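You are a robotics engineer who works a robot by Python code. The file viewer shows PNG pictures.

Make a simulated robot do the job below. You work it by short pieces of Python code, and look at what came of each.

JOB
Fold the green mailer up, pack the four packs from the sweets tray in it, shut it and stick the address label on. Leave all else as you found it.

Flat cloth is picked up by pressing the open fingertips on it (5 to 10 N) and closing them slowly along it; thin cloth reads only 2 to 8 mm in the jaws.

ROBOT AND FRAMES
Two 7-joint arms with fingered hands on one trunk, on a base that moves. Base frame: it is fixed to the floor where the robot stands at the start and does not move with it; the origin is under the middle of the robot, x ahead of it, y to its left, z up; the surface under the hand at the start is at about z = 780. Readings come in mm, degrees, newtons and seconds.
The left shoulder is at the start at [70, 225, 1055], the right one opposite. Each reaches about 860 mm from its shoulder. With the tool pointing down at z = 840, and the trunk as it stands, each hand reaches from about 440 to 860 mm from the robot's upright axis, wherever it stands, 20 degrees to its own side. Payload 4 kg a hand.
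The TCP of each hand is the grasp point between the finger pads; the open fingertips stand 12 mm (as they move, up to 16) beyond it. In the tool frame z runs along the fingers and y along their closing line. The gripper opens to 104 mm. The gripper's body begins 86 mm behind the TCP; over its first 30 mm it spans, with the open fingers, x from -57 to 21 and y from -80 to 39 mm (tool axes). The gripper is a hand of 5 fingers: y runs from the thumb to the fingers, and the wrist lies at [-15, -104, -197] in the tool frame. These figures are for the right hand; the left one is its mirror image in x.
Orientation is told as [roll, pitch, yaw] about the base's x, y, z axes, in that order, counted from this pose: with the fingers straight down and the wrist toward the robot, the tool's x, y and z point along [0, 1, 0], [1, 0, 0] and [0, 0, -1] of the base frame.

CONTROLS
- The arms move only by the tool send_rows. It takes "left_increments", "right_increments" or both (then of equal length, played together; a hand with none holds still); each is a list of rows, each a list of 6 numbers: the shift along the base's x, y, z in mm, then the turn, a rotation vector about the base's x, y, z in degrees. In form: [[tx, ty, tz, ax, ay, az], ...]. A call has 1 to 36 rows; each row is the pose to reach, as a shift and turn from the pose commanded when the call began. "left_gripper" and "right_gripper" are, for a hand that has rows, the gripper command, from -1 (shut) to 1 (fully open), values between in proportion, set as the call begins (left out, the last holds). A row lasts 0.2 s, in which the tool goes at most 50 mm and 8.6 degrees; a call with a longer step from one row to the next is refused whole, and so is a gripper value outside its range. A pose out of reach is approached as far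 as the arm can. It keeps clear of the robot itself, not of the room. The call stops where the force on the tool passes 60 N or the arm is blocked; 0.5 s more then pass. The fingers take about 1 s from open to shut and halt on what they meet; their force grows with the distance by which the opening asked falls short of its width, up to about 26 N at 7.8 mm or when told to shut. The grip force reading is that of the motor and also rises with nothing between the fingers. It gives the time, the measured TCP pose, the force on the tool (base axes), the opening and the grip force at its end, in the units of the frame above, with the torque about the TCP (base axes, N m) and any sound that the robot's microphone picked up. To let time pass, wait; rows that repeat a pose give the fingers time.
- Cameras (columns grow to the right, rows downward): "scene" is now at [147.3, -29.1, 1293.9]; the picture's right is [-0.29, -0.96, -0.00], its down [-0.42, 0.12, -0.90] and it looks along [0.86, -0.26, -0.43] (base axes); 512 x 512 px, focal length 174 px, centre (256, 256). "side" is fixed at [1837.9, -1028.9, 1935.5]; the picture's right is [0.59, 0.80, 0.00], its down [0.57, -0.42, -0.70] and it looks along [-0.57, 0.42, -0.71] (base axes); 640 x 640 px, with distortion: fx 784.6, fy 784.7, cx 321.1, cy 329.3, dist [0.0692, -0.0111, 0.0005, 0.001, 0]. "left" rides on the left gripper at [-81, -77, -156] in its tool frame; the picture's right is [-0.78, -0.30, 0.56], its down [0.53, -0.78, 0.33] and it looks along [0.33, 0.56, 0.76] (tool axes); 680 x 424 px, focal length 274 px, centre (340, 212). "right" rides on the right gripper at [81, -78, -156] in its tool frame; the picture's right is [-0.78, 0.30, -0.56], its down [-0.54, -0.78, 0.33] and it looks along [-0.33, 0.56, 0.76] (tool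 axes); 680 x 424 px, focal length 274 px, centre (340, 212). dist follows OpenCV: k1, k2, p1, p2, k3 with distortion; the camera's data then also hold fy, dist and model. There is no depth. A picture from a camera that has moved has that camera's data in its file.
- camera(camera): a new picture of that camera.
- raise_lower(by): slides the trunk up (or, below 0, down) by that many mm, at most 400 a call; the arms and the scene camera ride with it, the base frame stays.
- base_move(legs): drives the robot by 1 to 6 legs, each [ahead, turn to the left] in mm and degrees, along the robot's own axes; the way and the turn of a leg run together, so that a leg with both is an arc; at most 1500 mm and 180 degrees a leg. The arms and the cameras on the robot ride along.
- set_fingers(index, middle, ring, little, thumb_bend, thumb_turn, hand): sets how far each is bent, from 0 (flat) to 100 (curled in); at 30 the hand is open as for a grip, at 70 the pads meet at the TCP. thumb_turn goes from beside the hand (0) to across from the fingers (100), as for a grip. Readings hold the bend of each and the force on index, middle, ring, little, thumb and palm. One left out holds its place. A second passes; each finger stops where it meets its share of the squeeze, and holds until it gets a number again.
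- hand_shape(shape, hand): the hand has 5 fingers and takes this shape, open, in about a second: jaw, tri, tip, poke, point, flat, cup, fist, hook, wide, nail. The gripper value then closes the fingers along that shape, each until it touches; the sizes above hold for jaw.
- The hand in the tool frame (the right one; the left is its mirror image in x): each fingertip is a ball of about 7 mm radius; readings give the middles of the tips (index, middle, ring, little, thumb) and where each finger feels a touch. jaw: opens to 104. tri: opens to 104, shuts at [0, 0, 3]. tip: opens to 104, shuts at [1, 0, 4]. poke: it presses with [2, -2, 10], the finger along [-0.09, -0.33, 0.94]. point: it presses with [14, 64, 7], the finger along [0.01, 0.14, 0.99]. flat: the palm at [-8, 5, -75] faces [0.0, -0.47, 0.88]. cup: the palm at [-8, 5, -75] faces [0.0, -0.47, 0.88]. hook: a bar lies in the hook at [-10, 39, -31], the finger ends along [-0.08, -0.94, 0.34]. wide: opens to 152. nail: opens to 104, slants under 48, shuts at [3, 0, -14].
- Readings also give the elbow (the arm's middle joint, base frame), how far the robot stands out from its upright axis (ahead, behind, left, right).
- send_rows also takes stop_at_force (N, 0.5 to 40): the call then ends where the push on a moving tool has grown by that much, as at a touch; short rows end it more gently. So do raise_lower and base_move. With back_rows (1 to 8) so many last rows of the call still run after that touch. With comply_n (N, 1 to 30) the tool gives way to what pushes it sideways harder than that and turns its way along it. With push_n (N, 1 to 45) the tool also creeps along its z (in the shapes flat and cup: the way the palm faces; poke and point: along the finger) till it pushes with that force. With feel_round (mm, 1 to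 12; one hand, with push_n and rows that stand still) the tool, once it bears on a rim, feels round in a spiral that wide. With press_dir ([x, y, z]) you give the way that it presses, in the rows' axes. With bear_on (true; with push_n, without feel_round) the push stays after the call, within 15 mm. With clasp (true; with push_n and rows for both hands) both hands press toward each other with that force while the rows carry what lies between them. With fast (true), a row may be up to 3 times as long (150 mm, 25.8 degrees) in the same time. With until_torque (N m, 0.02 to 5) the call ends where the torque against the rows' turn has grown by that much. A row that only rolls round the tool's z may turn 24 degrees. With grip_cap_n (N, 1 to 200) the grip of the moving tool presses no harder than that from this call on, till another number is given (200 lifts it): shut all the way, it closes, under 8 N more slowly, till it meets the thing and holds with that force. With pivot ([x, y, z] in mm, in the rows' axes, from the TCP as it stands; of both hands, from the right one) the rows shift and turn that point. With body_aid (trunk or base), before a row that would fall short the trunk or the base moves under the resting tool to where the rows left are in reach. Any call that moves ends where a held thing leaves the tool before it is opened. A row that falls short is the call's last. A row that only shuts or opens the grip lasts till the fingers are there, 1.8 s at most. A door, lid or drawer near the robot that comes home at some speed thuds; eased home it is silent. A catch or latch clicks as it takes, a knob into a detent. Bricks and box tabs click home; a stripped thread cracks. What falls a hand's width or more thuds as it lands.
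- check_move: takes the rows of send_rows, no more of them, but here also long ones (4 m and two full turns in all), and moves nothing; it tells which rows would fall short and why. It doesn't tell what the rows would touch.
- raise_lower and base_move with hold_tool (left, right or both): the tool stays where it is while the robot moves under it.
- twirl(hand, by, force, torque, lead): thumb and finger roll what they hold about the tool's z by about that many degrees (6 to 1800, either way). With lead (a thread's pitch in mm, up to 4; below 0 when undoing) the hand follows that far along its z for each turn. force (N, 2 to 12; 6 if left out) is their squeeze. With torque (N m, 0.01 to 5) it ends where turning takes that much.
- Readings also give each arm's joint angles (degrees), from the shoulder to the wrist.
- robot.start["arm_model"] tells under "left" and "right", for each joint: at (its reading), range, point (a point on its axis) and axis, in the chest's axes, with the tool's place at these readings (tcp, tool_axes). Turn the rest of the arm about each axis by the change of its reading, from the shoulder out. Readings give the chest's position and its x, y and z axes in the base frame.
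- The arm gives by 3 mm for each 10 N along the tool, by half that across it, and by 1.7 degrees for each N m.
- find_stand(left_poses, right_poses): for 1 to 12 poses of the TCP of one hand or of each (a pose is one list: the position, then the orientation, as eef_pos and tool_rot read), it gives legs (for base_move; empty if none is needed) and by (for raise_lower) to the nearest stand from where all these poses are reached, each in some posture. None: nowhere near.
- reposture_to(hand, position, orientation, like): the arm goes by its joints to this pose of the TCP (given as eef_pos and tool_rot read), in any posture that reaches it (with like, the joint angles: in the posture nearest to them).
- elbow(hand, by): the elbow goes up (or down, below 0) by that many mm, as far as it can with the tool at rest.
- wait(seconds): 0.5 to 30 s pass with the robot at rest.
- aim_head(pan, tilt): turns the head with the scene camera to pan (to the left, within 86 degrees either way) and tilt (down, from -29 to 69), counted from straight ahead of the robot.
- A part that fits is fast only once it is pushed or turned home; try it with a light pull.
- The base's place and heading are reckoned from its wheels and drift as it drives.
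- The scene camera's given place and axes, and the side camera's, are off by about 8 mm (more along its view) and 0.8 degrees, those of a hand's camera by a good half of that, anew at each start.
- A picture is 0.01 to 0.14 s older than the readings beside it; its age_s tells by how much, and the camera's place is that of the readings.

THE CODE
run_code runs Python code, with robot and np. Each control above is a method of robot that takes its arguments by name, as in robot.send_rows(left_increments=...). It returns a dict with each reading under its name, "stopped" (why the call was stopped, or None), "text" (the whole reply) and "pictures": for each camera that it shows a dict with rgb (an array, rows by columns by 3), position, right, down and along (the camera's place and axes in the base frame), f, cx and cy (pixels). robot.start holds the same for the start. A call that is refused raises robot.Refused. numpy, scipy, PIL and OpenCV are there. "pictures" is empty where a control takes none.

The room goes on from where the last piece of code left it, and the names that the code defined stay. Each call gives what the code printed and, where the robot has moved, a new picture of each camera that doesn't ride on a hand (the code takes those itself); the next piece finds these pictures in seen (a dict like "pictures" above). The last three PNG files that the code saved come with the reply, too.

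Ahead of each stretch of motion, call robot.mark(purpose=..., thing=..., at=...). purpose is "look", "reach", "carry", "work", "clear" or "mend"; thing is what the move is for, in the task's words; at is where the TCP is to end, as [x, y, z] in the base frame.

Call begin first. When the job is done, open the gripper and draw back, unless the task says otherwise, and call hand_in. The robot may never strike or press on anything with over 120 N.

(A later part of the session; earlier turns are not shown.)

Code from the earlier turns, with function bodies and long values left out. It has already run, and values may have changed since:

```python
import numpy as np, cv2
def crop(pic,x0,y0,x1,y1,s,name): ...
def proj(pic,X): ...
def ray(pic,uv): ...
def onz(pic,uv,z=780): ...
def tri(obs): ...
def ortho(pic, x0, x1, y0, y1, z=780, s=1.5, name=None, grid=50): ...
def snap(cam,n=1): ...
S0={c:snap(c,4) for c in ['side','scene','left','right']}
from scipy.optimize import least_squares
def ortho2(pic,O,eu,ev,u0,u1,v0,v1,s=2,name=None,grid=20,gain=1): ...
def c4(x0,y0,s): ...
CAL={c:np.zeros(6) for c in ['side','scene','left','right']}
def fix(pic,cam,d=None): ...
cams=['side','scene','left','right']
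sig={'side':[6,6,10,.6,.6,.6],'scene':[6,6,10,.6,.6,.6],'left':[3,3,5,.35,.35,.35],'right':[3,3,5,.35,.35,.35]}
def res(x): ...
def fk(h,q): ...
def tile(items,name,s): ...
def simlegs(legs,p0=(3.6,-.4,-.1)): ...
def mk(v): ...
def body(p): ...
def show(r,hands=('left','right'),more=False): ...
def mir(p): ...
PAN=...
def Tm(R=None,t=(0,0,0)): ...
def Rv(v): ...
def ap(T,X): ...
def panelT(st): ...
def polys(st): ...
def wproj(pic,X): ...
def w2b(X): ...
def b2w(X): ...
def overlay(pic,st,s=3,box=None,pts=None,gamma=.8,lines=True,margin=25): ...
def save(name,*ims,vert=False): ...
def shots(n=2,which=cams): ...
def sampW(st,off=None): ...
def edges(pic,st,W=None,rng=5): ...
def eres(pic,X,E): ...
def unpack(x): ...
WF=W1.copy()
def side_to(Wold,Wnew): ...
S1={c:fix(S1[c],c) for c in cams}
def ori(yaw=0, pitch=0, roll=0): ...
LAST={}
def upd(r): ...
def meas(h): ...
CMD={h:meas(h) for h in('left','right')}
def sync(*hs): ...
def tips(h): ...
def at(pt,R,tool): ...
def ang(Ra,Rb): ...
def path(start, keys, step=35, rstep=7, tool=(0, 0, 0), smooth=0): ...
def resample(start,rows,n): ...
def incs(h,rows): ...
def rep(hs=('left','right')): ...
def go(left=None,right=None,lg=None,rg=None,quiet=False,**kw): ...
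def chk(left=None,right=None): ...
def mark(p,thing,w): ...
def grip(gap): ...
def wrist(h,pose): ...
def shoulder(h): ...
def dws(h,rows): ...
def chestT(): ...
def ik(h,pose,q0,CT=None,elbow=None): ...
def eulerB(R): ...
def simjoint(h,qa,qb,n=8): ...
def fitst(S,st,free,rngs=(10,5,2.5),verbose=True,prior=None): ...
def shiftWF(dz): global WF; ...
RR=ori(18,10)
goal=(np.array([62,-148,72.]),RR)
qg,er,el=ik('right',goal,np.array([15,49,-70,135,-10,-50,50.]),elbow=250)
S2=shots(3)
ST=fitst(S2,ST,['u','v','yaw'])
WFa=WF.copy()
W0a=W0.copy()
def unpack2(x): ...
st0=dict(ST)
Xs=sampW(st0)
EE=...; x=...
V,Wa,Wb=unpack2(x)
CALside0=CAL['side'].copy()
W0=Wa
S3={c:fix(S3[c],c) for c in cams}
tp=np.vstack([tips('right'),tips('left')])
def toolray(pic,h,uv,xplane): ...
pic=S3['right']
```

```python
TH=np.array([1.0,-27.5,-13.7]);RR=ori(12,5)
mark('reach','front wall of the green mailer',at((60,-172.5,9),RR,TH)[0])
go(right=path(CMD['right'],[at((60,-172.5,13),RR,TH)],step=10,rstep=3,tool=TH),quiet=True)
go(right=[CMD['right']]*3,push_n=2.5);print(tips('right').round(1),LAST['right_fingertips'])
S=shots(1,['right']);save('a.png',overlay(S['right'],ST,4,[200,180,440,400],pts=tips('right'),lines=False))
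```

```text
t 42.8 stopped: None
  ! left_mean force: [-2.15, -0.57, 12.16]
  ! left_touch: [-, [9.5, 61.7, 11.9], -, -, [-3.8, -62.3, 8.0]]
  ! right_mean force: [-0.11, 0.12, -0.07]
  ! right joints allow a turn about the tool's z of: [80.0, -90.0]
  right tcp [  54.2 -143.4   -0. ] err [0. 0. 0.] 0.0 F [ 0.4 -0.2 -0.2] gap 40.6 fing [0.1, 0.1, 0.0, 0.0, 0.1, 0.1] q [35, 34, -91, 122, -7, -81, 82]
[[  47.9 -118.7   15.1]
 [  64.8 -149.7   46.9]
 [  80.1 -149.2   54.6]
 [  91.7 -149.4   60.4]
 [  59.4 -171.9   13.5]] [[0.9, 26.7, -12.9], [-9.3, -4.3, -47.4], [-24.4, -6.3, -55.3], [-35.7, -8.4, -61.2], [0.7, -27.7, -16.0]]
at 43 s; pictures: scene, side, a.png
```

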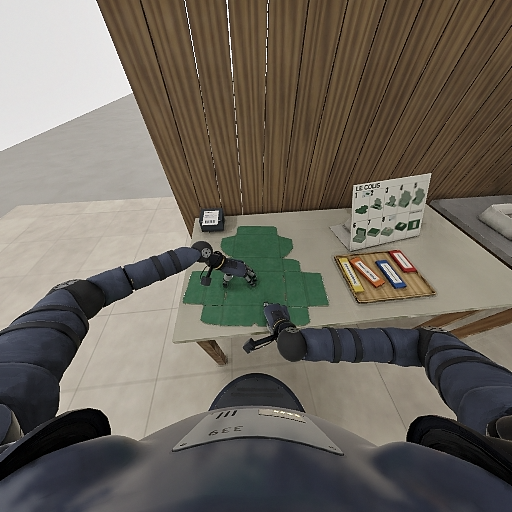

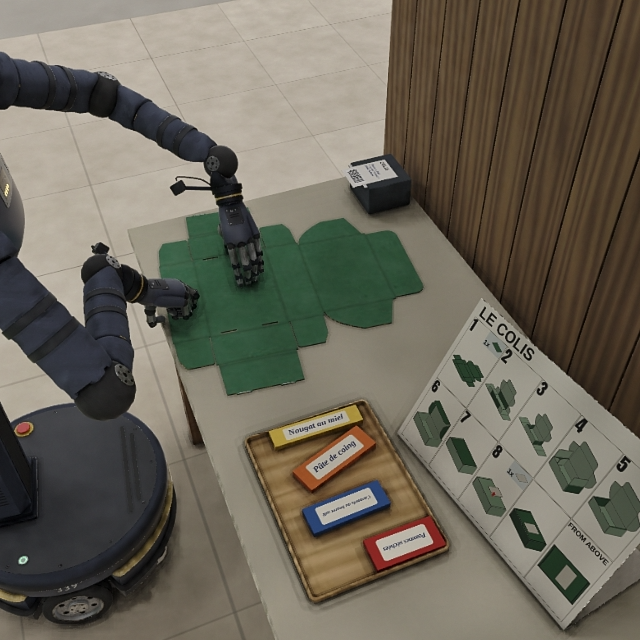

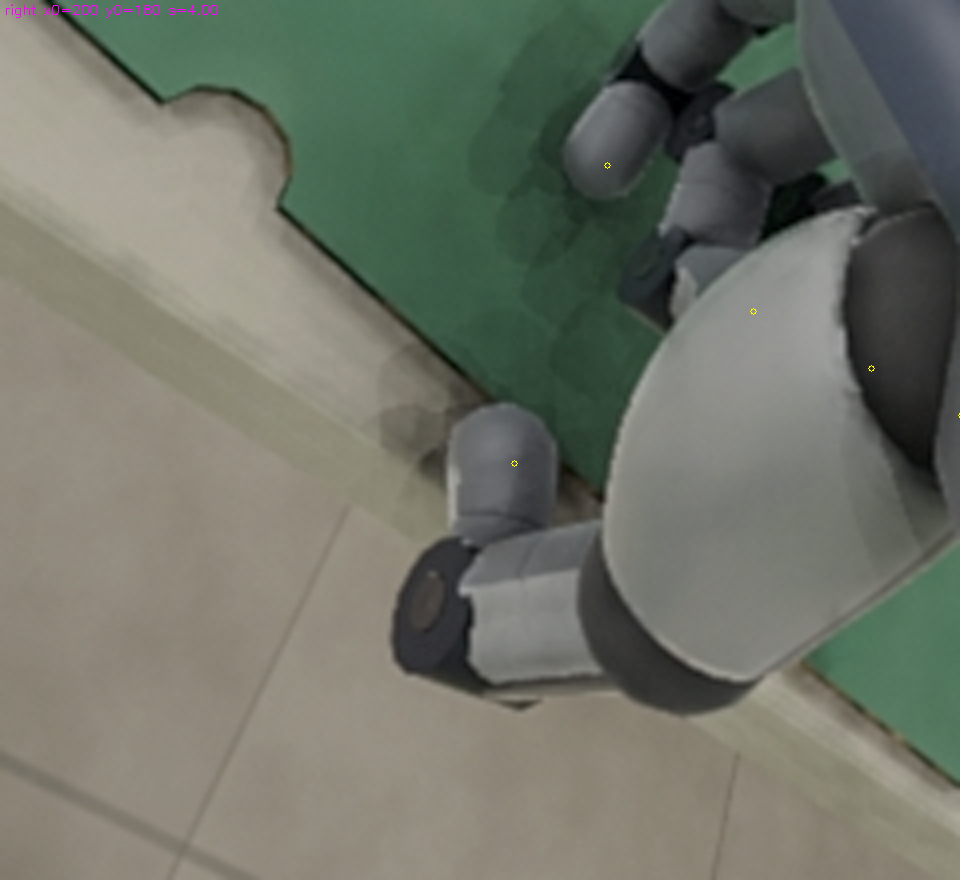

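```python
go(right=[CMD['right']]*7,push_n=3);p,R=meas('right');print('thumb',(p+R@TH).round(1),LAST['right_fingertips'][4])
if LAST['right_finger forces'][4]>1:
    mark('work','front wall of the green mailer',p+[0,8,0])
    go(right=path(CMD['right'],[(p+[0,7,0],R)],step=1.4)+[(p+[0,7,0],R)],push_n=2.5);p,R=meas('right');print('thumb',(p+R@TH).round(1),LAST['right_fingertips'][4])
S=shots(1,['right']);save('a.png',overlay(S['right'],ST,4,[200,180,440,400],lines=False))
```

```text
t 47.0 stopped: None
  ! left_mean force: [-2.21, -0.1, 12.12]
  ! left_touch: [-, [10.0, 61.8, 11.2], -, -, [-4.1, -63.2, 8.8]]
  ! right_mean force: [0.03, -0.21, 0.95]
  ! right_touch: [-, -, -, -, [-3.8, -30.2, -8.2]]
  ! right joints allow a turn about the tool's z of: [80.0, -90.0]
  right tcp [  55.2 -143.    -7.1] err [0. 0. 0.] 0.0 F [0.4 0.6 2.9] gap 40.8 fing [0.0, 0.1, 0.1, 0.0, 2.7, 0.1] q [35, 34, -91, 121, -7, -80, 82]
thumb [  60.1 -171.2    4.2] [0.7, -27.7, -16.0]
t 48.6 stopped: None
  ! left_touch: [-, [9.7, 61.5, 12.8], -, -, [-4.0, -63.0, 7.8]]
  ! right_touch: [-, -, -, -, [-0.6, -29.8, -7.5]]
  ! right joints allow a turn about the tool's z of: [80.0, -90.0]
  right tcp [  55.7 -136.    -6.5] err [0. 0. 0.] 0.0 F [-0.1 -1.7  2.2] gap 40.8 fing [0.0, 0.0, 0.1, 0.0, 2.1, 0.0] q [36, 34, -90, 121, -6, -79, 82]
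thumb [  60.6 -164.2    4.8] [3.0, -28.0, -15.1]
at 49 s; pictures: scene, side, a.png
```

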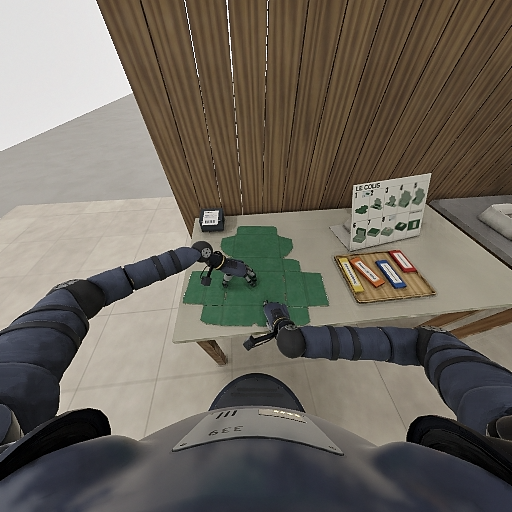

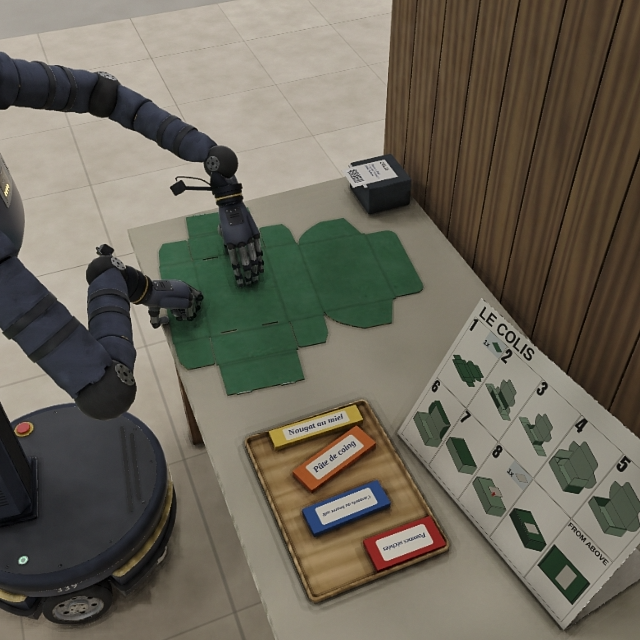

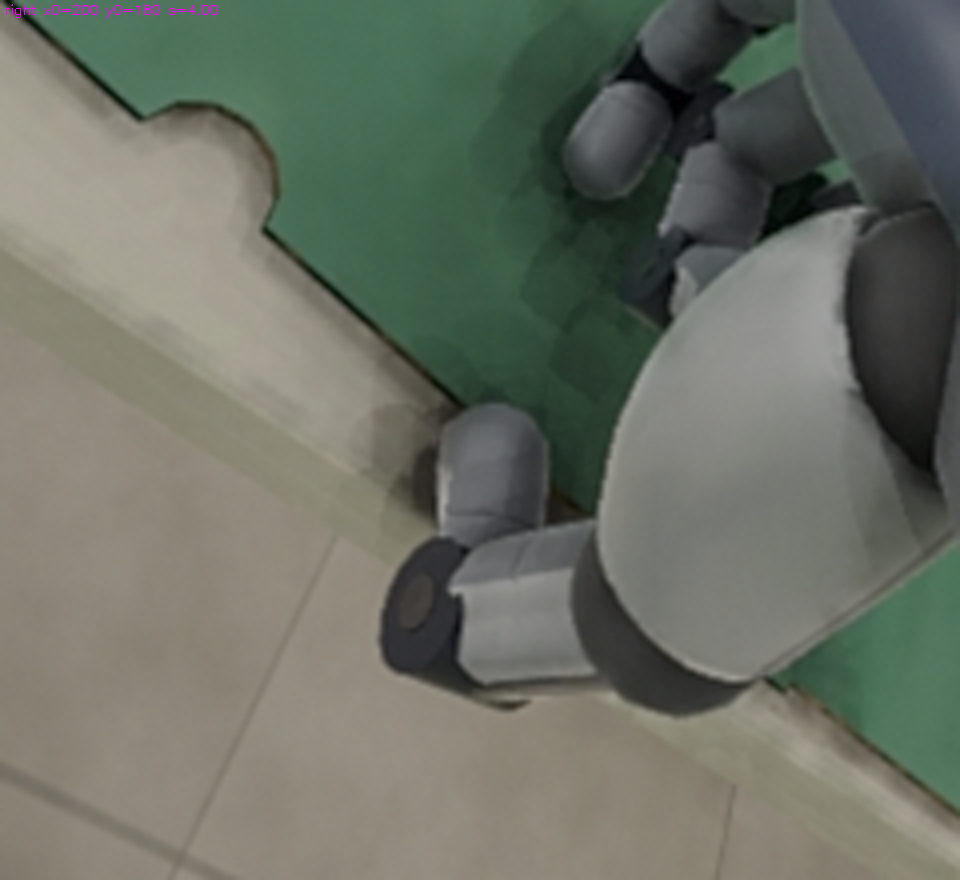

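```python
TH=np.array([1.5,-27.7,-14.5])
p,R=CMD['right'];g=(p+[0,2.5,0],R)
go(right=[(p+[0,1.2,0],R),g,g,g]);p,R=meas('right');print('thumb',(p+R@TH).round(1),LAST['right_fingertips'][4],LAST['right_torque'])
S=shots(1);ST=fitst(S,ST,['u','v','yaw','F']);save('a.png',overlay(S['right'],ST,4,[200,180,440,400],lines=False))
```

```text
t 52.3 stopped: None
  ! left_mean force: [-0.95, -0.28, 11.11]
  ! left_touch: [-, [9.9, 62.2, 11.1], -, -, [-5.1, -62.2, 8.3]]
  ! right_mean force: [-0.89, -3.13, 3.15]
  ! right_touch: [-, -, -, -, [0.8, -26.7, -6.3]]
  ! right joints allow a turn about the tool's z of: [80.0, -90.0]
  right tcp [  54.2 -135.    -5.7] err [-1.5 -1.5  0.8] 0.1 F [-1.  -3.4  2.9] gap 40.8 fing [0.1, 0.0, 0.0, 0.1, 4.4, 0.0] q [36, 33, -90, 120, -6, -79, 81]
thumb [  58.8 -163.5    6.4] [4.3, -29.3, -14.9] [-0.07, 0.01, -0.05]
{'side': 126, 'scene': 161, 'left': 49, 'right': 50} med 0.28 {'u': (1.5, 0.3), 'v': (0.1, 0.2), 'yaw': (0.1, 0.1), 'F': (-0.8, 0.4)}
at 54 s; pictures: scene, side, a.png
```

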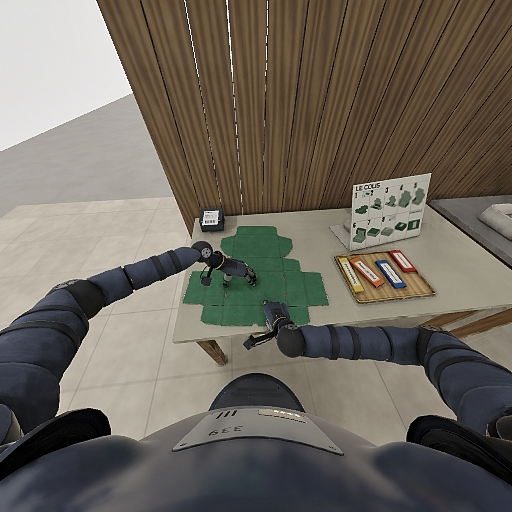

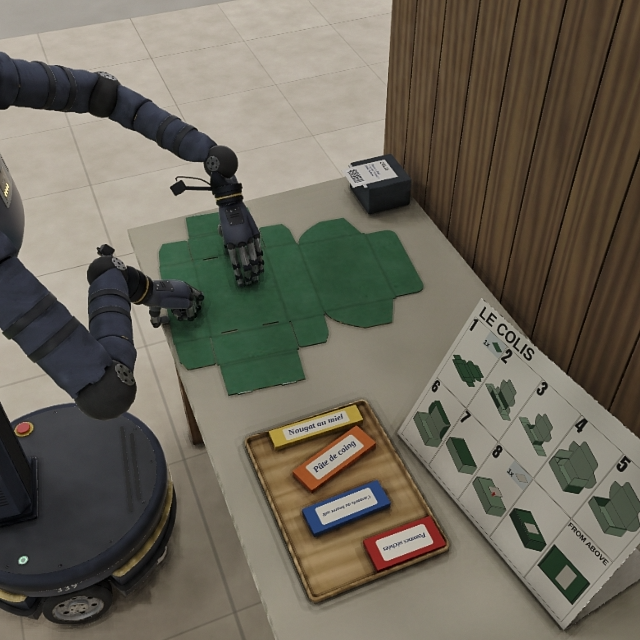

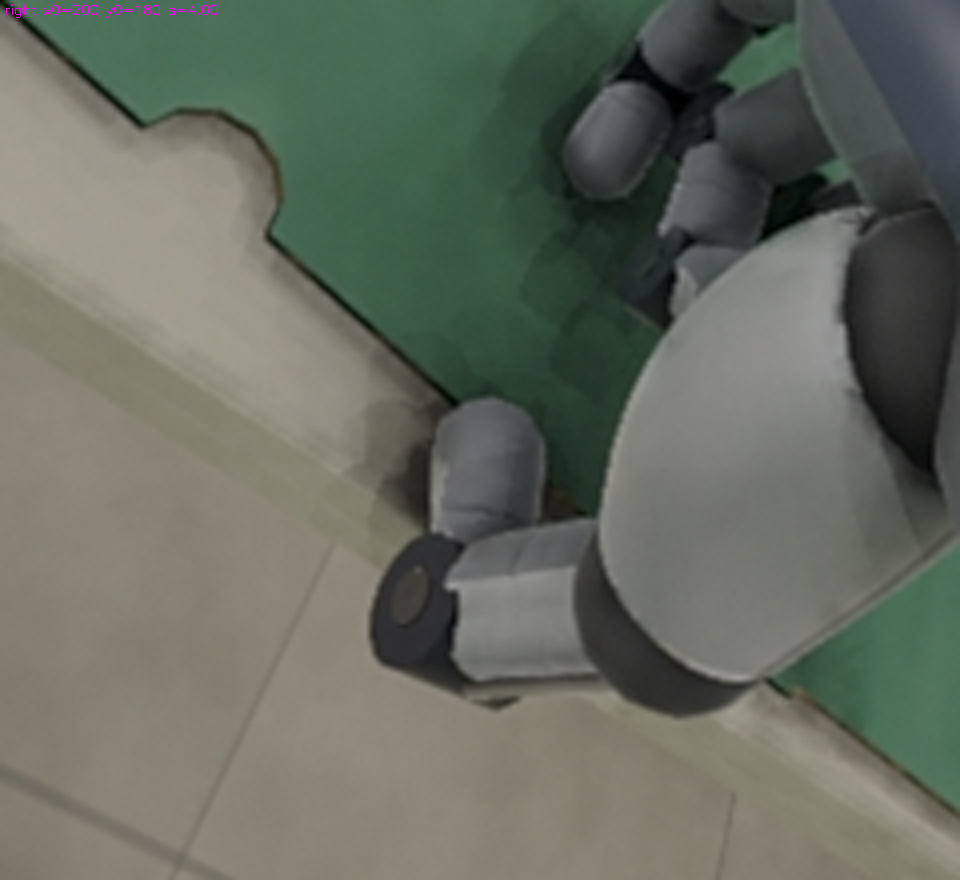

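```python
p,R=CMD['right'];mark('work','front wall of the green mailer',p+[0,2,14])
rows=[(p+[0,dv,dw],R) for dv,dw in((0,1.5),(.1,3),(.3,5),(.6,8),(1.1,11),(1.8,14))]
go(right=rows);p,R=meas('right');print('thumb',(p+R@TH).round(1),LAST['right_fingertips'][4],LAST['right_torque'])
S=shots(1);ST=fitst(S,ST,['u','v','yaw','F']);save('a.png',overlay(S['right'],ST,3,[100,80,440,400],lines=False))
```

```text
t 55.5 stopped: None
  ! left_touch: [-, [10.2, 62.2, 12.2], -, -, [-4.1, -61.9, 8.6]]
  ! right joints allow a turn about the tool's z of: [80.0, -80.0]
  right tcp [  55.8 -133.7    6.1] err [ 0.1 -2.  -1.4] 0.2 F [0.8 0.1 0.1] gap 40.5 fing [0.1, 0.0, 0.1, 0.1, 0.1, 0.1] q [36, 34, -89, 122, -5, -81, 80]
thumb [  60.3 -162.3   18.1] [1.6, -28.4, -14.5] [-0.01, 0.0, 0.0]
{'side': 126, 'scene': 162, 'left': 49, 'right': 50} med 0.31 {'u': (2.0, 0.3), 'v': (0.5, 0.2), 'yaw': (0.3, 0.1), 'F': (0.9, 0.4)}
at 57 s; pictures: scene, side, a.png
```

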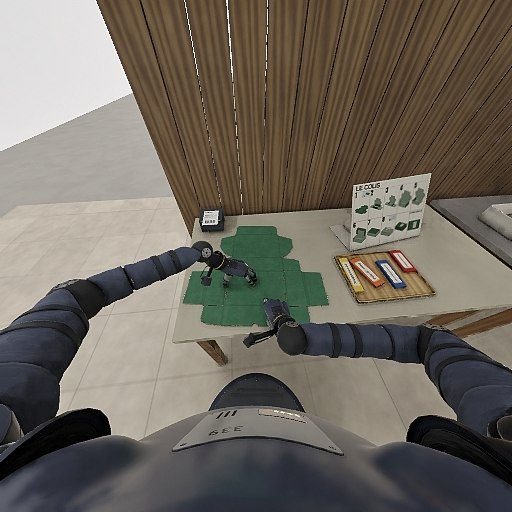

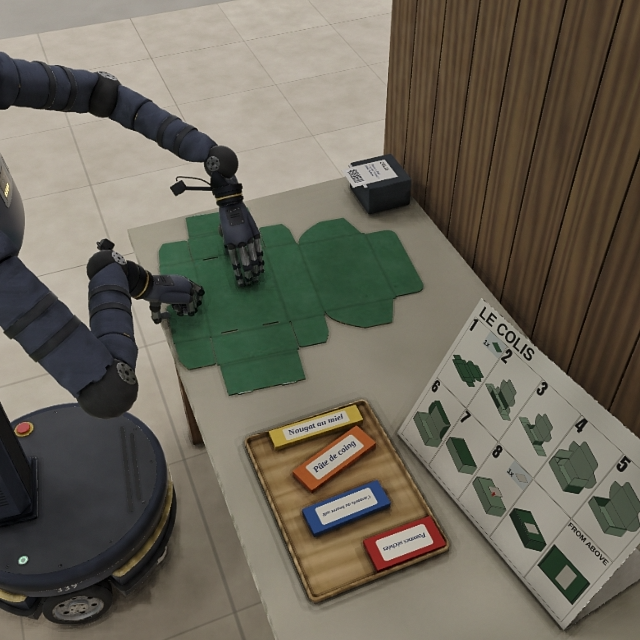

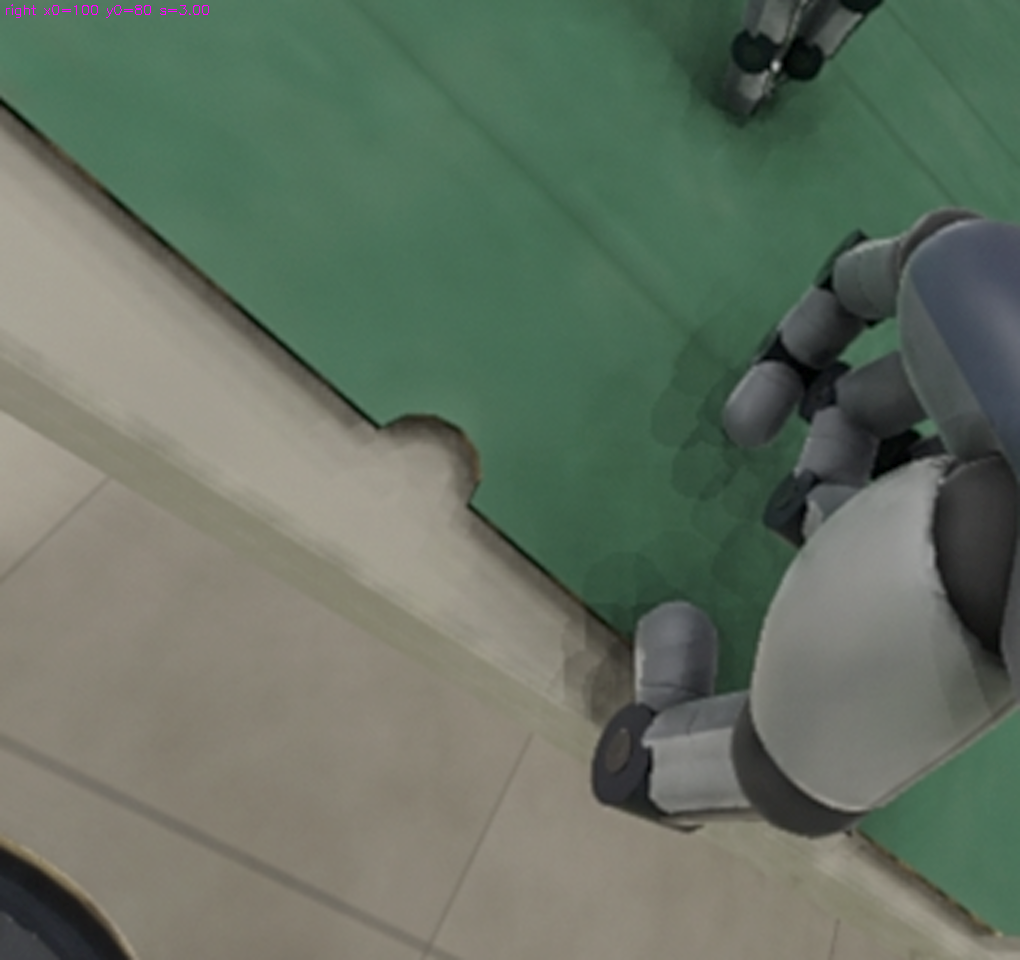

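```python
ST.update(u=1.,v=0.,yaw=0.,F=0.)
IX=np.array([0.9,27,-13.]);RR=ori(0,-8)
mark('mend','green mailer',at((250,90,8),RR,IX)[0])
p,R=CMD['right']
Rr=path(CMD['right'],[(p+[20,15,22],ori(10,2)),at((245,80,35),RR,IX),at((250,90,8.5),RR,IX)],tool=IX,smooth=15)
pl,Rl=CMD['left'];L=[(pl+[0,0,8],Rl),(pl+[0,0,16],Rl)];L+= [L[-1]]*(len(Rr)-2)
c=chk(L,Rr)
if 'every row' in c['text']:
    go(L,Rr)
    go(right=[CMD['right']]*5,push_n=2.5);print(tips('right').round(1))
    S=shots(1,['right']);save('a.png',overlay(S['right'],ST,2,[0,0,680,424]))
```

```text
check: every row is in reach
left fingertips at the last pose, as now bent (base frame): [[704.0, -448.0, 800.0], [710.0, -432.0, 798.0], [716.0, -416.0, 802.0], [717.0, -400.0, 821.0], [596.0, -411.0, 800.0]]
right fingertips at the last pose, as now bent (base frame): [[975.0, -464.0, 791.0], [974.0, -492.0, 828.0], [989.0, -500.0, 836.0], [999.0, -504.0, 843.0], [954.0, -514.0, 799.0]]
t 60.3 stopped: None
  ! left joints allow a turn about the tool's z of: [130.0, -150.0]
  ! right joints allow a turn about the tool's z of: [130.0, -110.0]
  left tcp [-66.2   4.5  19.5] err [ 0.3 -2.7 -8. ] 0.9 F [0.1 0.3 0.7] gap 98.5 fing [0.0, 0.0, 0.0, 0.0, 0.0, 0.0] q [56, 35, -78, 84, 92, -50, -49]
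  right tcp [249.3  62.4  -1.2] err [-1.6  0.9 -0.6] 0.3 F [0.4 0.9 0. ] gap 40.5 fing [0.1, 0.0, 0.1, 0.0, 0.1, 0.0] q [52, 46, -76, 89, 39, -56, 54]
t 61.5 stopped: None
  ! left_mean force: [-0.35, -0.11, -0.17]
  ! right_mean force: [0.03, 0.21, 0.36]
  ! right_touch: [[4.5, 27.2, -6.7], -, -, -, -]
  ! right joints allow a turn about the tool's z of: [130.0, -110.0]
  right tcp [248.7  61.5  -5.1] err [0. 0. 0.] 0.0 F [0.1 0.4 1.8] gap 40.7 fing [1.3, 0.0, 0.0, 0.1, 0.1, 0.1] q [51, 45, -76, 89, 39, -56, 54]
[[247.7  89.7   4.1]
 [258.1  63.6  42.4]
 [273.2  62.7  50.4]
 [284.6  61.5  56.5]
 [246.2  35.6  13.6]]
at 62 s; pictures: scene, side, a.png
```

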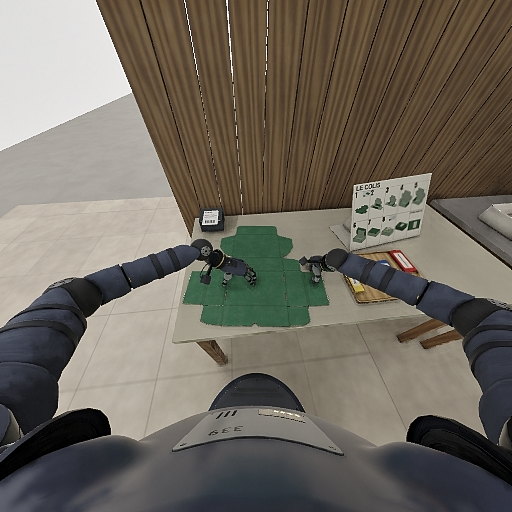

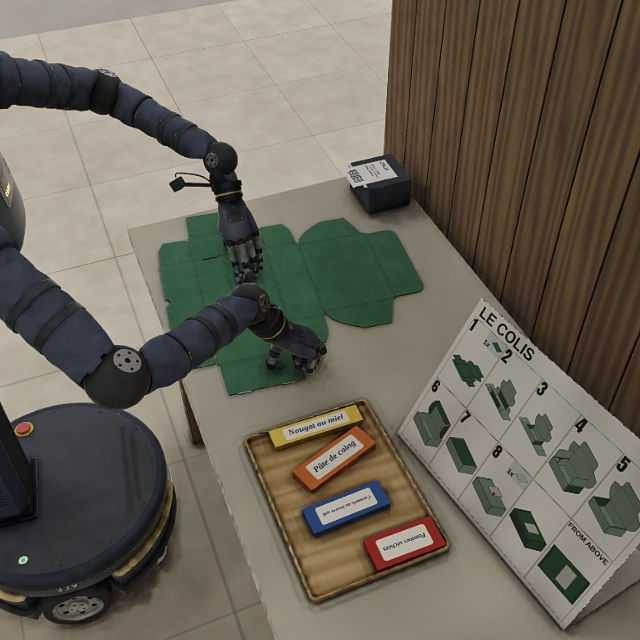

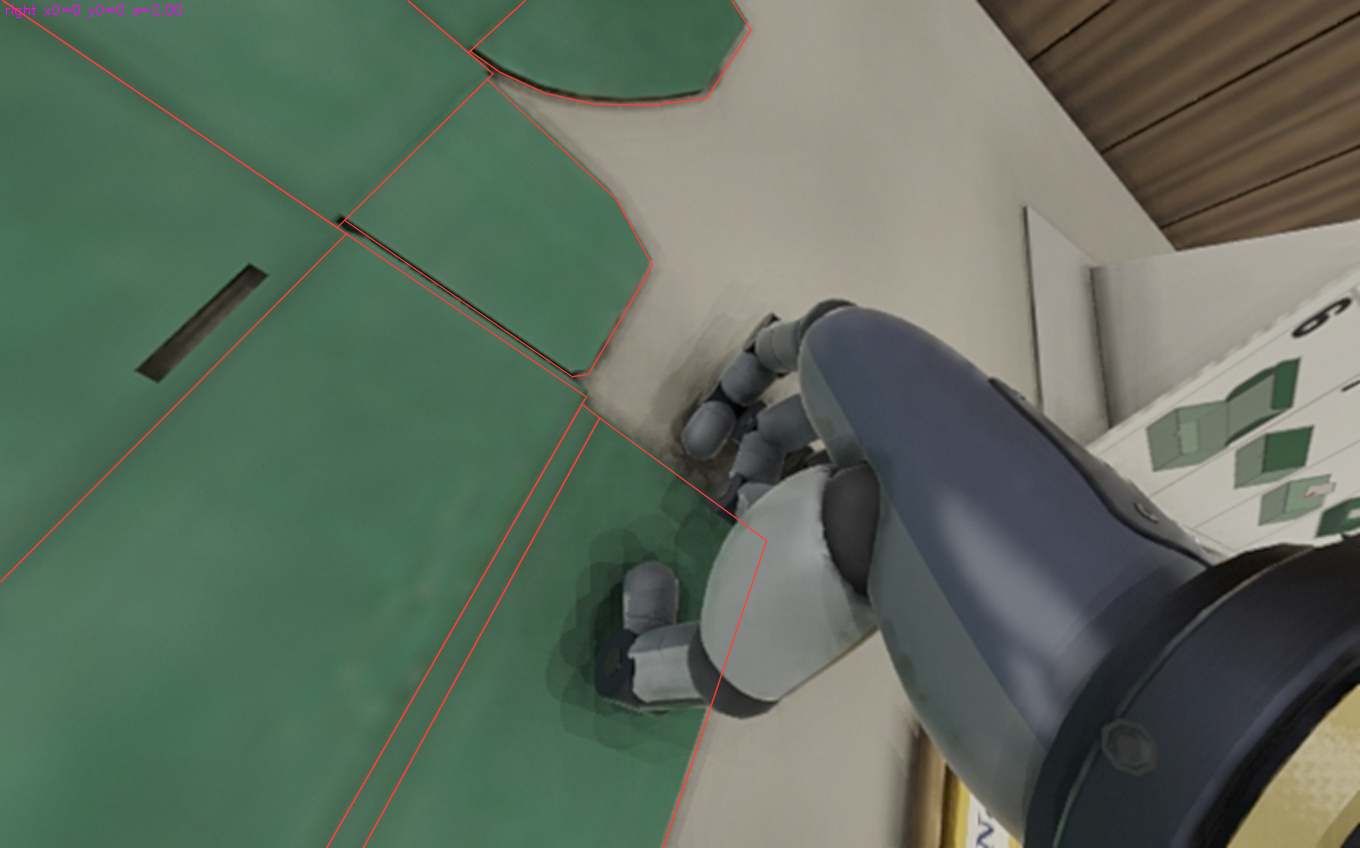

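```python
sync('left');p,R=CMD['right'];mark('work','green mailer',p+[-10,-103,0])
go(right=path(CMD['right'],[(p+[0,-12,0],R)],step=4)+path((p+[0,-12,0],R),[(p+[-2,-50,0],R)],step=8),push_n=2.5);print(tips('right')[0].round(1))
S=shots(1);st=dict(ST);st.update(u=-7,v=-12,yaw=-6.5);ST=fitst(S,st,['u','v','yaw'],rngs=(14,8,4,2.5))
save('a.png',overlay(S['scene'],ST,800),overlay(S['side'],ST,800));save('b.png',overlay(S['right'],ST,1.5,[0,0,680,424]))
```

```text
t 63.6 stopped: None
  ! right joints allow a turn about the tool's z of: [140.0, -180.0]
  right tcp [247.7  12.8  -4.6] err [0. 0. 0.] 0.0 F [-0.4  0.7  0.7] gap 39.7 fing [0.3, 0.0, 0.0, 0.0, 0.0, 0.0] q [47, 51, -76, 100, 34, -58, 60]
[247.   40.9   4.7]
{'side': 113, 'scene': 164, 'left': 47, 'right': 4} med 0.35 {'u': (-8.0, 0.4), 'v': (-16.4, 0.2), 'yaw': (-5.7, 0.1)}
at 64 s; pictures: scene, side, a.png, b.png
```

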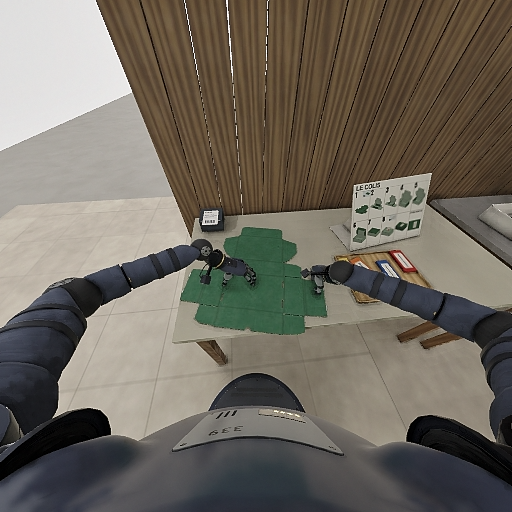

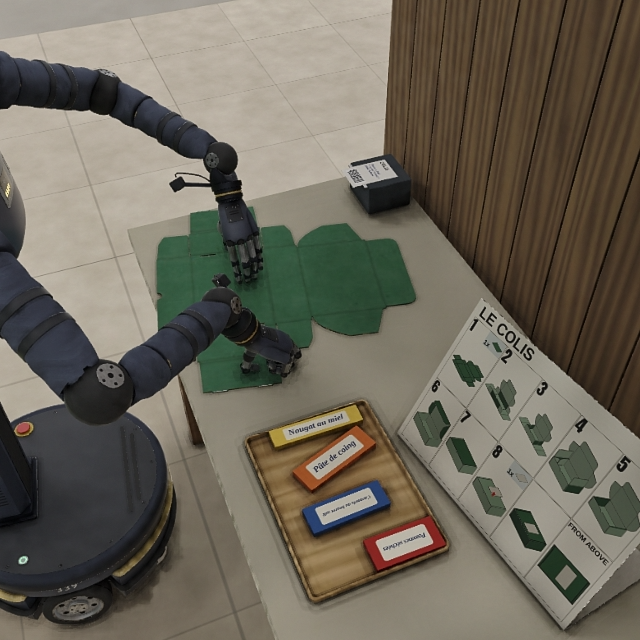

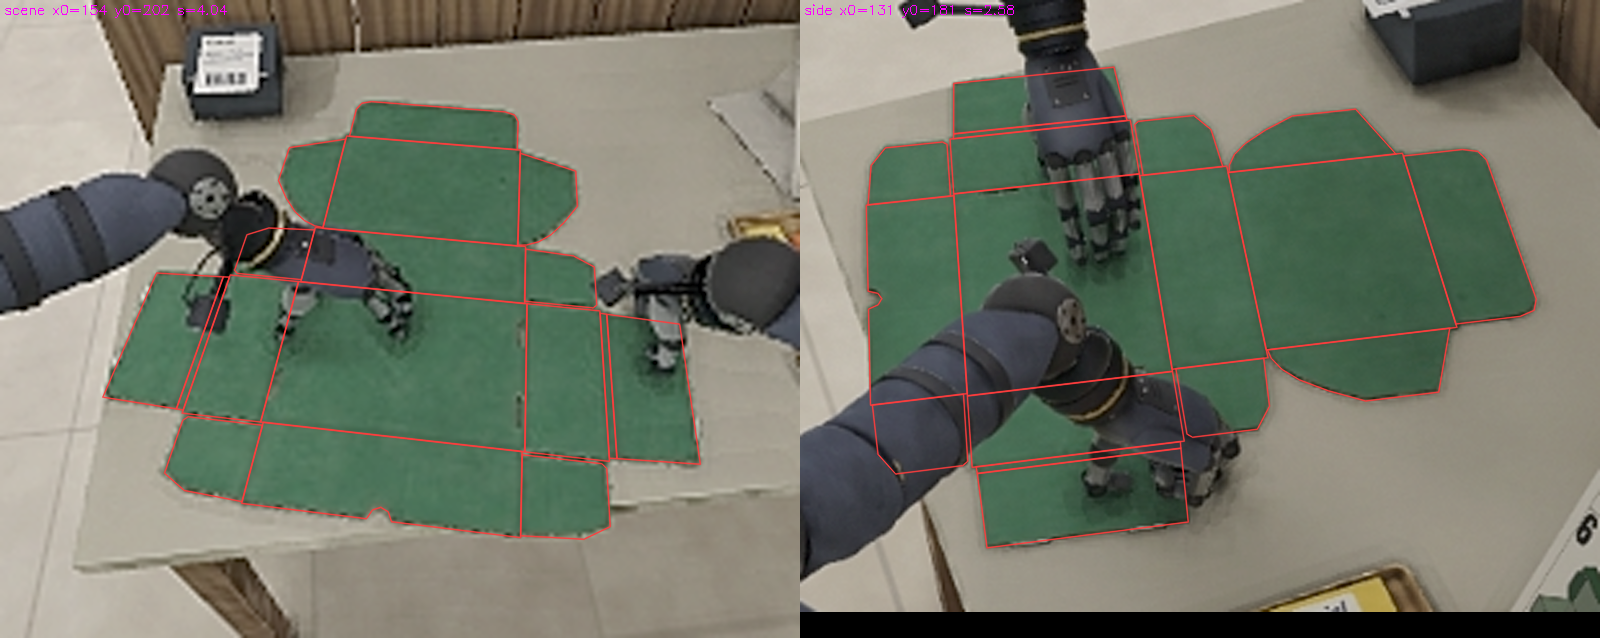

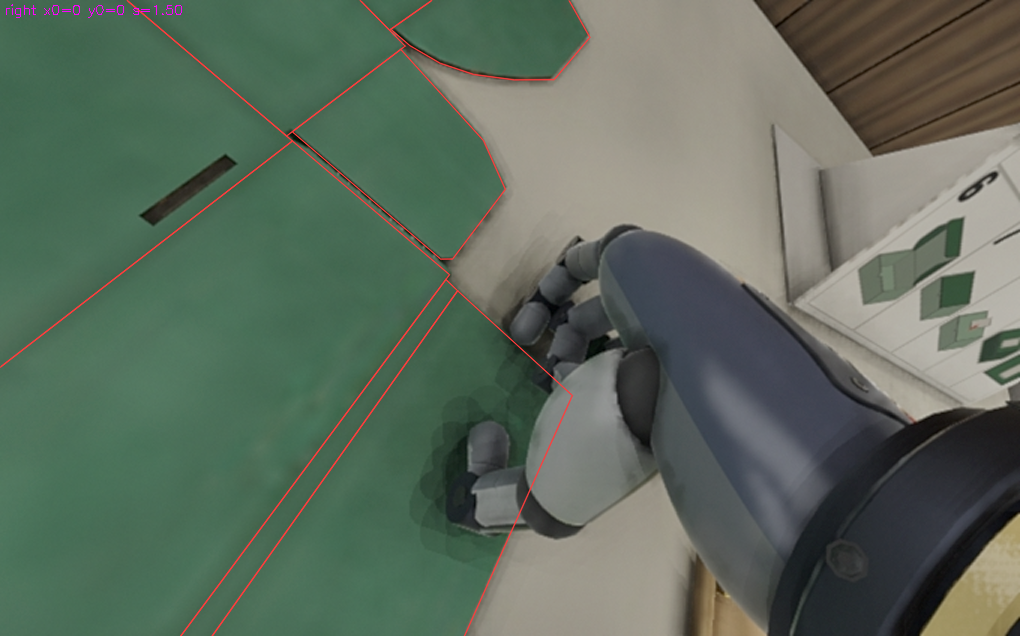

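```python
p,R=CMD['right']
go(right=path(CMD['right'],[(p+[-9,-51,0],R)],step=9),push_n=2.5);print(tips('right')[0].round(1))
S=shots(2);st=dict(ST);st.update(u=-21,v=-36,yaw=-12.5);ST=fitst(S,st,['u','v','yaw'],rngs=(14,8,4,2.5))
save('a.png',overlay(S['scene'],ST,800),overlay(S['side'],ST,800))
# joints of the left hand as seen by the right camera earlier
pl=S3['left'];Al=pl['A0'];camT=np.array([[-.7758,-.2959,.5574],[.5349,-.7769,.332],[.3348,.5558,.761]]).T
Rt=Al@np.linalg.inv(camT);pt=pl['pos0']-Rt@np.array([-81,-77.3,-156])
for n,uv,xp in(('MCP',(374.2,39.2),-21),('PIP',(353.3,91.7),-17),('DIP',(345.8,115),-15),('tip',(342.5,130.8),-6),('thIP',(268,21),-9),('thtip',(264,42),0),('mPIP',(377,98),0),('mDIP',(360,119.5),2)):
    o=Rt.T@(S3['right']['position']-pt);d=Rt.T@ray(S3['right'],uv);print(n,(o+d*(xp-o[0])/d[0]).round(0))
```

```text
t 65.3 stopped: None
  ! right_touch: [[3.9, 26.3, -7.1], -, -, -, -]
  ! right joints allow a turn about the tool's z of: [120.0, -210.0]
  right tcp [237.9 -39.2  -5.5] err [0. 0. 0.] 0.0 F [0.  1.  3.6] gap 40.4 fing [2.6, 0.0, 0.0, 0.0, 0.0, 0.0] q [42, 54, -76, 110, 28, -62, 67]
[236.6 -10.7   4.4]
{'side': 123, 'scene': 162, 'left': 42, 'right': 8} med 0.33 {'u': (-21.5, 0.3), 'v': (-34.9, 0.2), 'yaw': (-13.0, 0.1)}
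MCP [-21.  29. -86.]
PIP [-17.  43. -41.]
DIP [-15.  52. -18.]
tip [-6. 60.  3.]
thIP [ -9. -61. -25.]
thtip [  0. -60.  -2.]
mPIP [  0.  63. -47.]
mDIP [  2.  65. -18.]
at 65 s; pictures: scene, side, a.png
```

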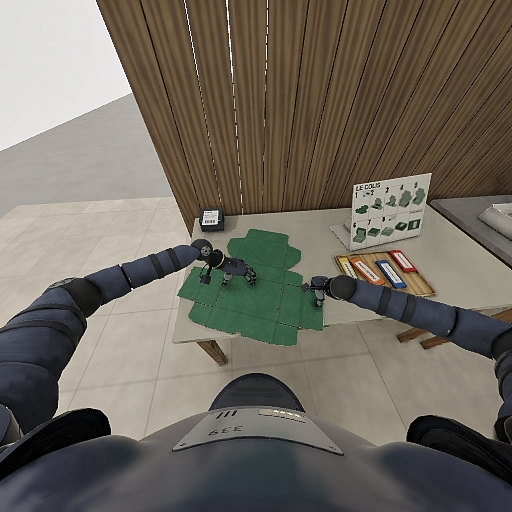

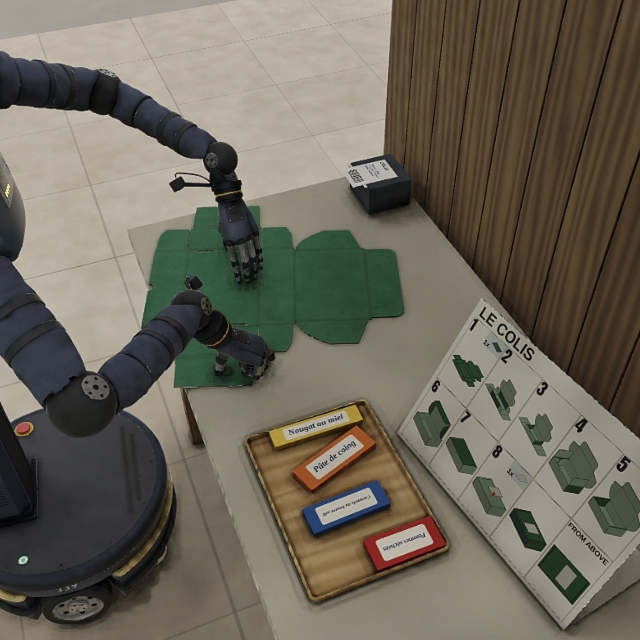

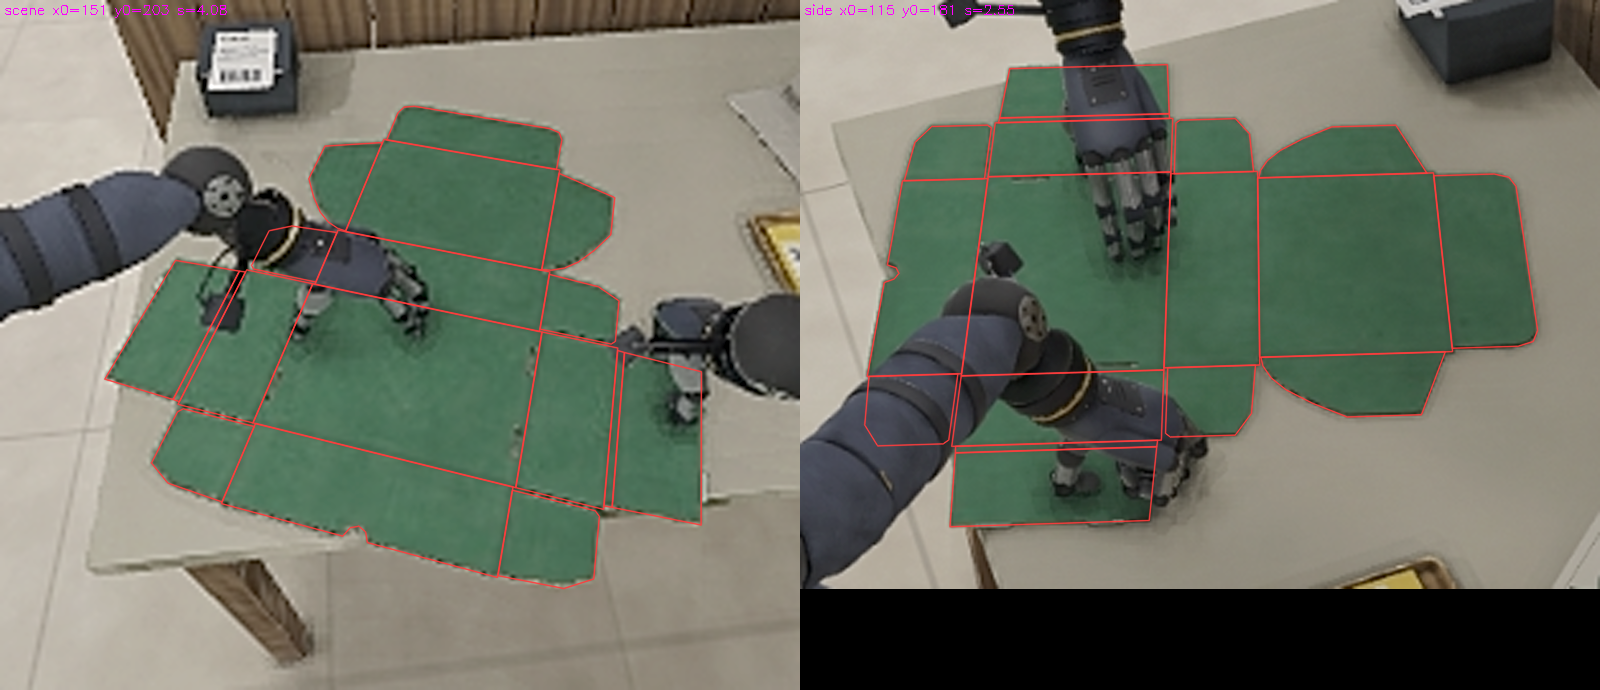

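```python
WFT=WF.copy()
def reanchor():
    global WF
    D=Tm(Rv([0,0,ST['yaw']]),(ST['u'],ST['v'],0));Di=np.linalg.inv(D);WF=WF@D
    for h in CMD:CMD[h]=(ap(Di,CMD[h][0]),Di[:3,:3]@CMD[h][1])
    ST.update(u=0.,v=0.,yaw=0.)
reanchor();shiftWF(-1.5);ST['w']=3.
def t2w(X): return b2w(ap(WFT,X))
print('table corner/front/end',t2w([[-274,-217,0],[72,-176,0],[190,-160,0],[760,-88,0],[-345,335,0]]).round())
def fedge(u): 
    a,b=t2w([[-274,-217,0],[190,-160,0]]);return a[1]+(u-a[0])*(b[1]-a[1])/(b[0]-a[0])
print([(u,round(fedge(u))) for u in(0,60,90,123,200,250,285)],shoulder('left'),shoulder('right'))
MCP=np.array([[12,29,-86],[-10,31,-87],[-31,29,-85],[-49,18,-86.]]);LK=[(47,25,22),(49,30,20),(49,30,20),(44,22,18)]
def hand_spheres(h,tp=None):
    tp=np.array(LAST[h+'_fingertips'] if tp is None else tp,float).copy()
    if h=='left':tp[:,0]*=-1
    out=[]
    def seg(n,a,b,r0,r1=None):
        a,b=np.array(a,float),np.array(b,float);m=max(2,int(np.linalg.norm(b-a)/6)+1)
        for t in np.linspace(0,1,m):out.append((n,a+(b-a)*t,r0+((r1 or r0)-r0)*t))
    for i,n in enumerate(('index','middle','ring','little')):
        d=tp[i]-MCP[i];D=np.hypot(d[1],d[2]);l=np.array(LK[i]);qs=np.radians(np.arange(0,110,.5))
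        z=l[0]+l[1]*np.exp(1j*qs)+l[2]*np.exp(2j*qs);j=np.argmin(abs(abs(z)-D));rot=(d[1]+1j*d[2])/z[j]
        J=[0,l[0]*rot,(l[0]+l[1]*np.exp(1j*qs[j]))*rot,z[j]*rot];J=[MCP[i]+[d[0]*f,np.real(a),np.imag(a)] for a,f in zip(J,(0,.5,.78,1))]
        seg(n,J[0],J[1],10,9);seg(n,J[1],J[2],9,8);seg(n+'_tip',J[2],J[3],7)
        seg('palm',MCP[i],[-15+(MCP[i][0]+18)*.6,-55,-132],14,22)
    cm=np.array([2,-36,-102.]);d=tp[4]-cm;D=np.linalg.norm(d);e=d/D;o=np.cross([1,0,0],e);o/=np.linalg.norm(o);o*=-np.sign(o[1]) if abs(o[1])>.1 else 1
    b=np.sqrt(max(0,107**2-D**2))*.42+5;m_=cm+e*D*.47+o*b;ip=cm+e*D*.80+o*b*.8
    seg('thumb',cm,m_,19,13);seg('thumb',m_,ip,10);seg('thumb_tip',ip,tp[4],8,7.5)
    seg('wrist',[-15,-104,-197],[-15,-68,-149],48,40)
    seg('camera',[86,-87,-168],[88,-90,-172],24);seg('camera',[80,-95,-178],[10,-85,-170],12)
    C=np.array([o[1] for o in out])
    if h=='left':C[:,0]*=-1
    return np.array([o[0] for o in out]),C,np.array([o[2] for o in out])
def pdist(X,T,poly):
    Q=ap(np.linalg.inv(T),X);A=np.array(poly,float);B=np.roll(A,-1,0);E=B-A
    t=np.clip(((Q[:,None,:2]-A)*E).sum(2)/(E*E).sum(1),0,1);de=np.linalg.norm(Q[:,None,:2]-A-t[...,None]*E,axis=2).min(1)
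    x,y=Q[:,0:1],Q[:,1:2];ins=(((A[:,1]>y)!=(B[:,1]>y))&(x<A[:,0]+(y-A[:,1])*E[:,0]/np.where(E[:,1]==0,1e-9,E[:,1]))).sum(1)%2==1
    return np.hypot(np.where(ins,0,de),Q[:,2]+1.5)-1.5
def clear(h,pose,st,HS=None,lim=15,table=True):
    N,C,r=hand_spheres(h) if HS is None else HS;X=pose[0]+C@pose[1].T;T=panelT(st);res={}
    for k in PAN:
        d=pdist(X,T[k],PAN[k][3])-r
        for n in set(N[d<lim]):res[(str(n),k)]=int(round(d[N==n].min()))
    if table:
        d=np.hypot(np.maximum(0,fedge(X[:,0])-X[:,1]),np.maximum(X[:,2],0))-r
        for n in set(N[d<lim]):res[(str(n),'table')]=int(round(d[N==n].min()))
    return dict(sorted(res.items(),key=lambda kv:kv[1]))
def hh(pl,pr,HL=None,HR=None):
    Nl,Cl,rl=hand_spheres('left') if HL is None else HL;Nr,Cr,rr=hand_spheres('right') if HR is None else HR
    D=np.linalg.norm((pl[0]+Cl@pl[1].T)[:,None]-(pr[0]+Cr@pr[1].T),axis=2)-rl[:,None]-rr;i,j=np.unravel_index(D.argmin(),D.shape);return int(D.min()),str(Nl[i]),str(Nr[j])
def tilted(th):
    st=dict(ST);st.update(K=th,rx=-th);st['v']=82-82*np.cos(np.radians(th));st['w']=3+82*np.sin(np.radians(th));return st
for yaw,roll,v in((-90,0,100),(-105,0,108),(-90,-15,104),(-100,-10,106)):
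    pose=(np.array([-45,v,14.]),ori(yaw,1.5,roll));print(yaw,roll,dws('left',[pose]),(pose[0]+np.array(LAST['left_fingertips'])@pose[1].T).round(),clear('left',pose,tilted(65),lim=25,table=False))
```

```text
table corner/front/end [[-205. -234.    2.]
 [ 123. -116.    2.]
 [ 234.  -74.    2.]
 [ 773.  124.    2.]
 [-398.  288.    2.]]
[(0, -160), (60, -138), (90, -127), (123, -115), (200, -87), (250, -69), (285, -56)] [ -96.32902095 -432.91172031  445.37623111] [ 342.12014791 -331.66320559  445.37623111]
-90 0 [600] [[  13.   94.   13.]
 [  14.  111.   12.]
 [  15.  128.   15.]
 [  12.  143.   35.]
 [-104.  100.   10.]] {('camera', 'FL'): -11, ('camera', 'F'): -6, ('thumb_tip', 'K'): 0, ('middle_tip', 'K'): 2, ('index_tip', 'K'): 3, ('camera', 'OL'): 3, ('camera', 'B'): 5, ('ring_tip', 'K'): 5, ('index_tip', 'B'): 8, ('thumb_tip', 'B'): 12, ('thumb_tip', 'KL'): 12, ('index', 'B'): 15, ('thumb', 'B'): 18, ('thumb', 'K'): 19, ('middle', 'K'): 20, ('thumb_tip', 'OL'): 21, ('middle_tip', 'B'): 23, ('ring', 'K'): 23, ('index', 'K'): 24, ('thumb', 'KL'): 24, ('thumb', 'OL'): 24, ('little_tip', 'K'): 25}
-105 0 [632] [[   9.   87.   13.]
 [  15.  103.   12.]
 [  20.  120.   15.]
 [  22.  135.   35.]
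 [-102.  123.   10.]] {('thumb_tip', 'K'): 0, ('index_tip', 'B'): 2, ('middle_tip', 'K'): 2, ('index_tip', 'K'): 3, ('ring_tip', 'K'): 5, ('index', 'B'): 10, ('thumb_tip', 'KL'): 14, ('middle_tip', 'B'): 16, ('thumb', 'K'): 19, ('middle', 'K'): 20, ('camera', 'FL'): 20, ('camera', 'OL'): 21, ('middle', 'B'): 22, ('ring', 'K'): 23, ('index', 'K'): 24, ('little_tip', 'K'): 25, ('thumb', 'KL'): 25}
-90 -15 [653] [[  13.   98.   14.]
 [  14.  114.    9.]
 [  15.  131.    8.]
 [  12.  151.   23.]
 [-104.  103.   10.]] {('ring_tip', 'K'): -2, ('middle_tip', 'K'): -1, ('thumb_tip', 'K'): 0, ('index_tip', 'K'): 4, ('index_tip', 'B'): 12, ('thumb_tip', 'KL'): 12, ('little_tip', 'K'): 13, ('thumb_tip', 'B'): 15, ('ring', 'K'): 15, ('little_tip', 'L'): 15, ('middle', 'K'): 17, ('thumb', 'K'): 19, ('ring_tip', 'L'): 21, ('thumb', 'KL'): 23, ('thumb_tip', 'OL'): 23, ('index', 'B'): 24, ('ring', 'L'): 24, ('index', 'K'): 25}
-100 -10 [654] [[  11.   90.   14.]
 [  15.  106.   10.]
 [  19.  123.   11.]
 [  20.  141.   27.]
 [-103.  115.   10.]] {('middle_tip', 'K'): 0, ('thumb_tip', 'K'): 0, ('ring_tip', 'K'): 1, ('index_tip', 'K'): 4, ('index_tip', 'B'): 5, ('thumb_tip', 'KL'): 13, ('index', 'B'): 16, ('little_tip', 'K'): 17, ('middle_tip', 'B'): 18, ('ring', 'K'): 18, ('middle', 'K'): 18, ('thumb', 'K'): 19, ('little_tip', 'L'): 23, ('thumb', 'KL'): 24, ('index', 'K'): 25}
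at 65 s; pictures: none, as the robot has not moved
```

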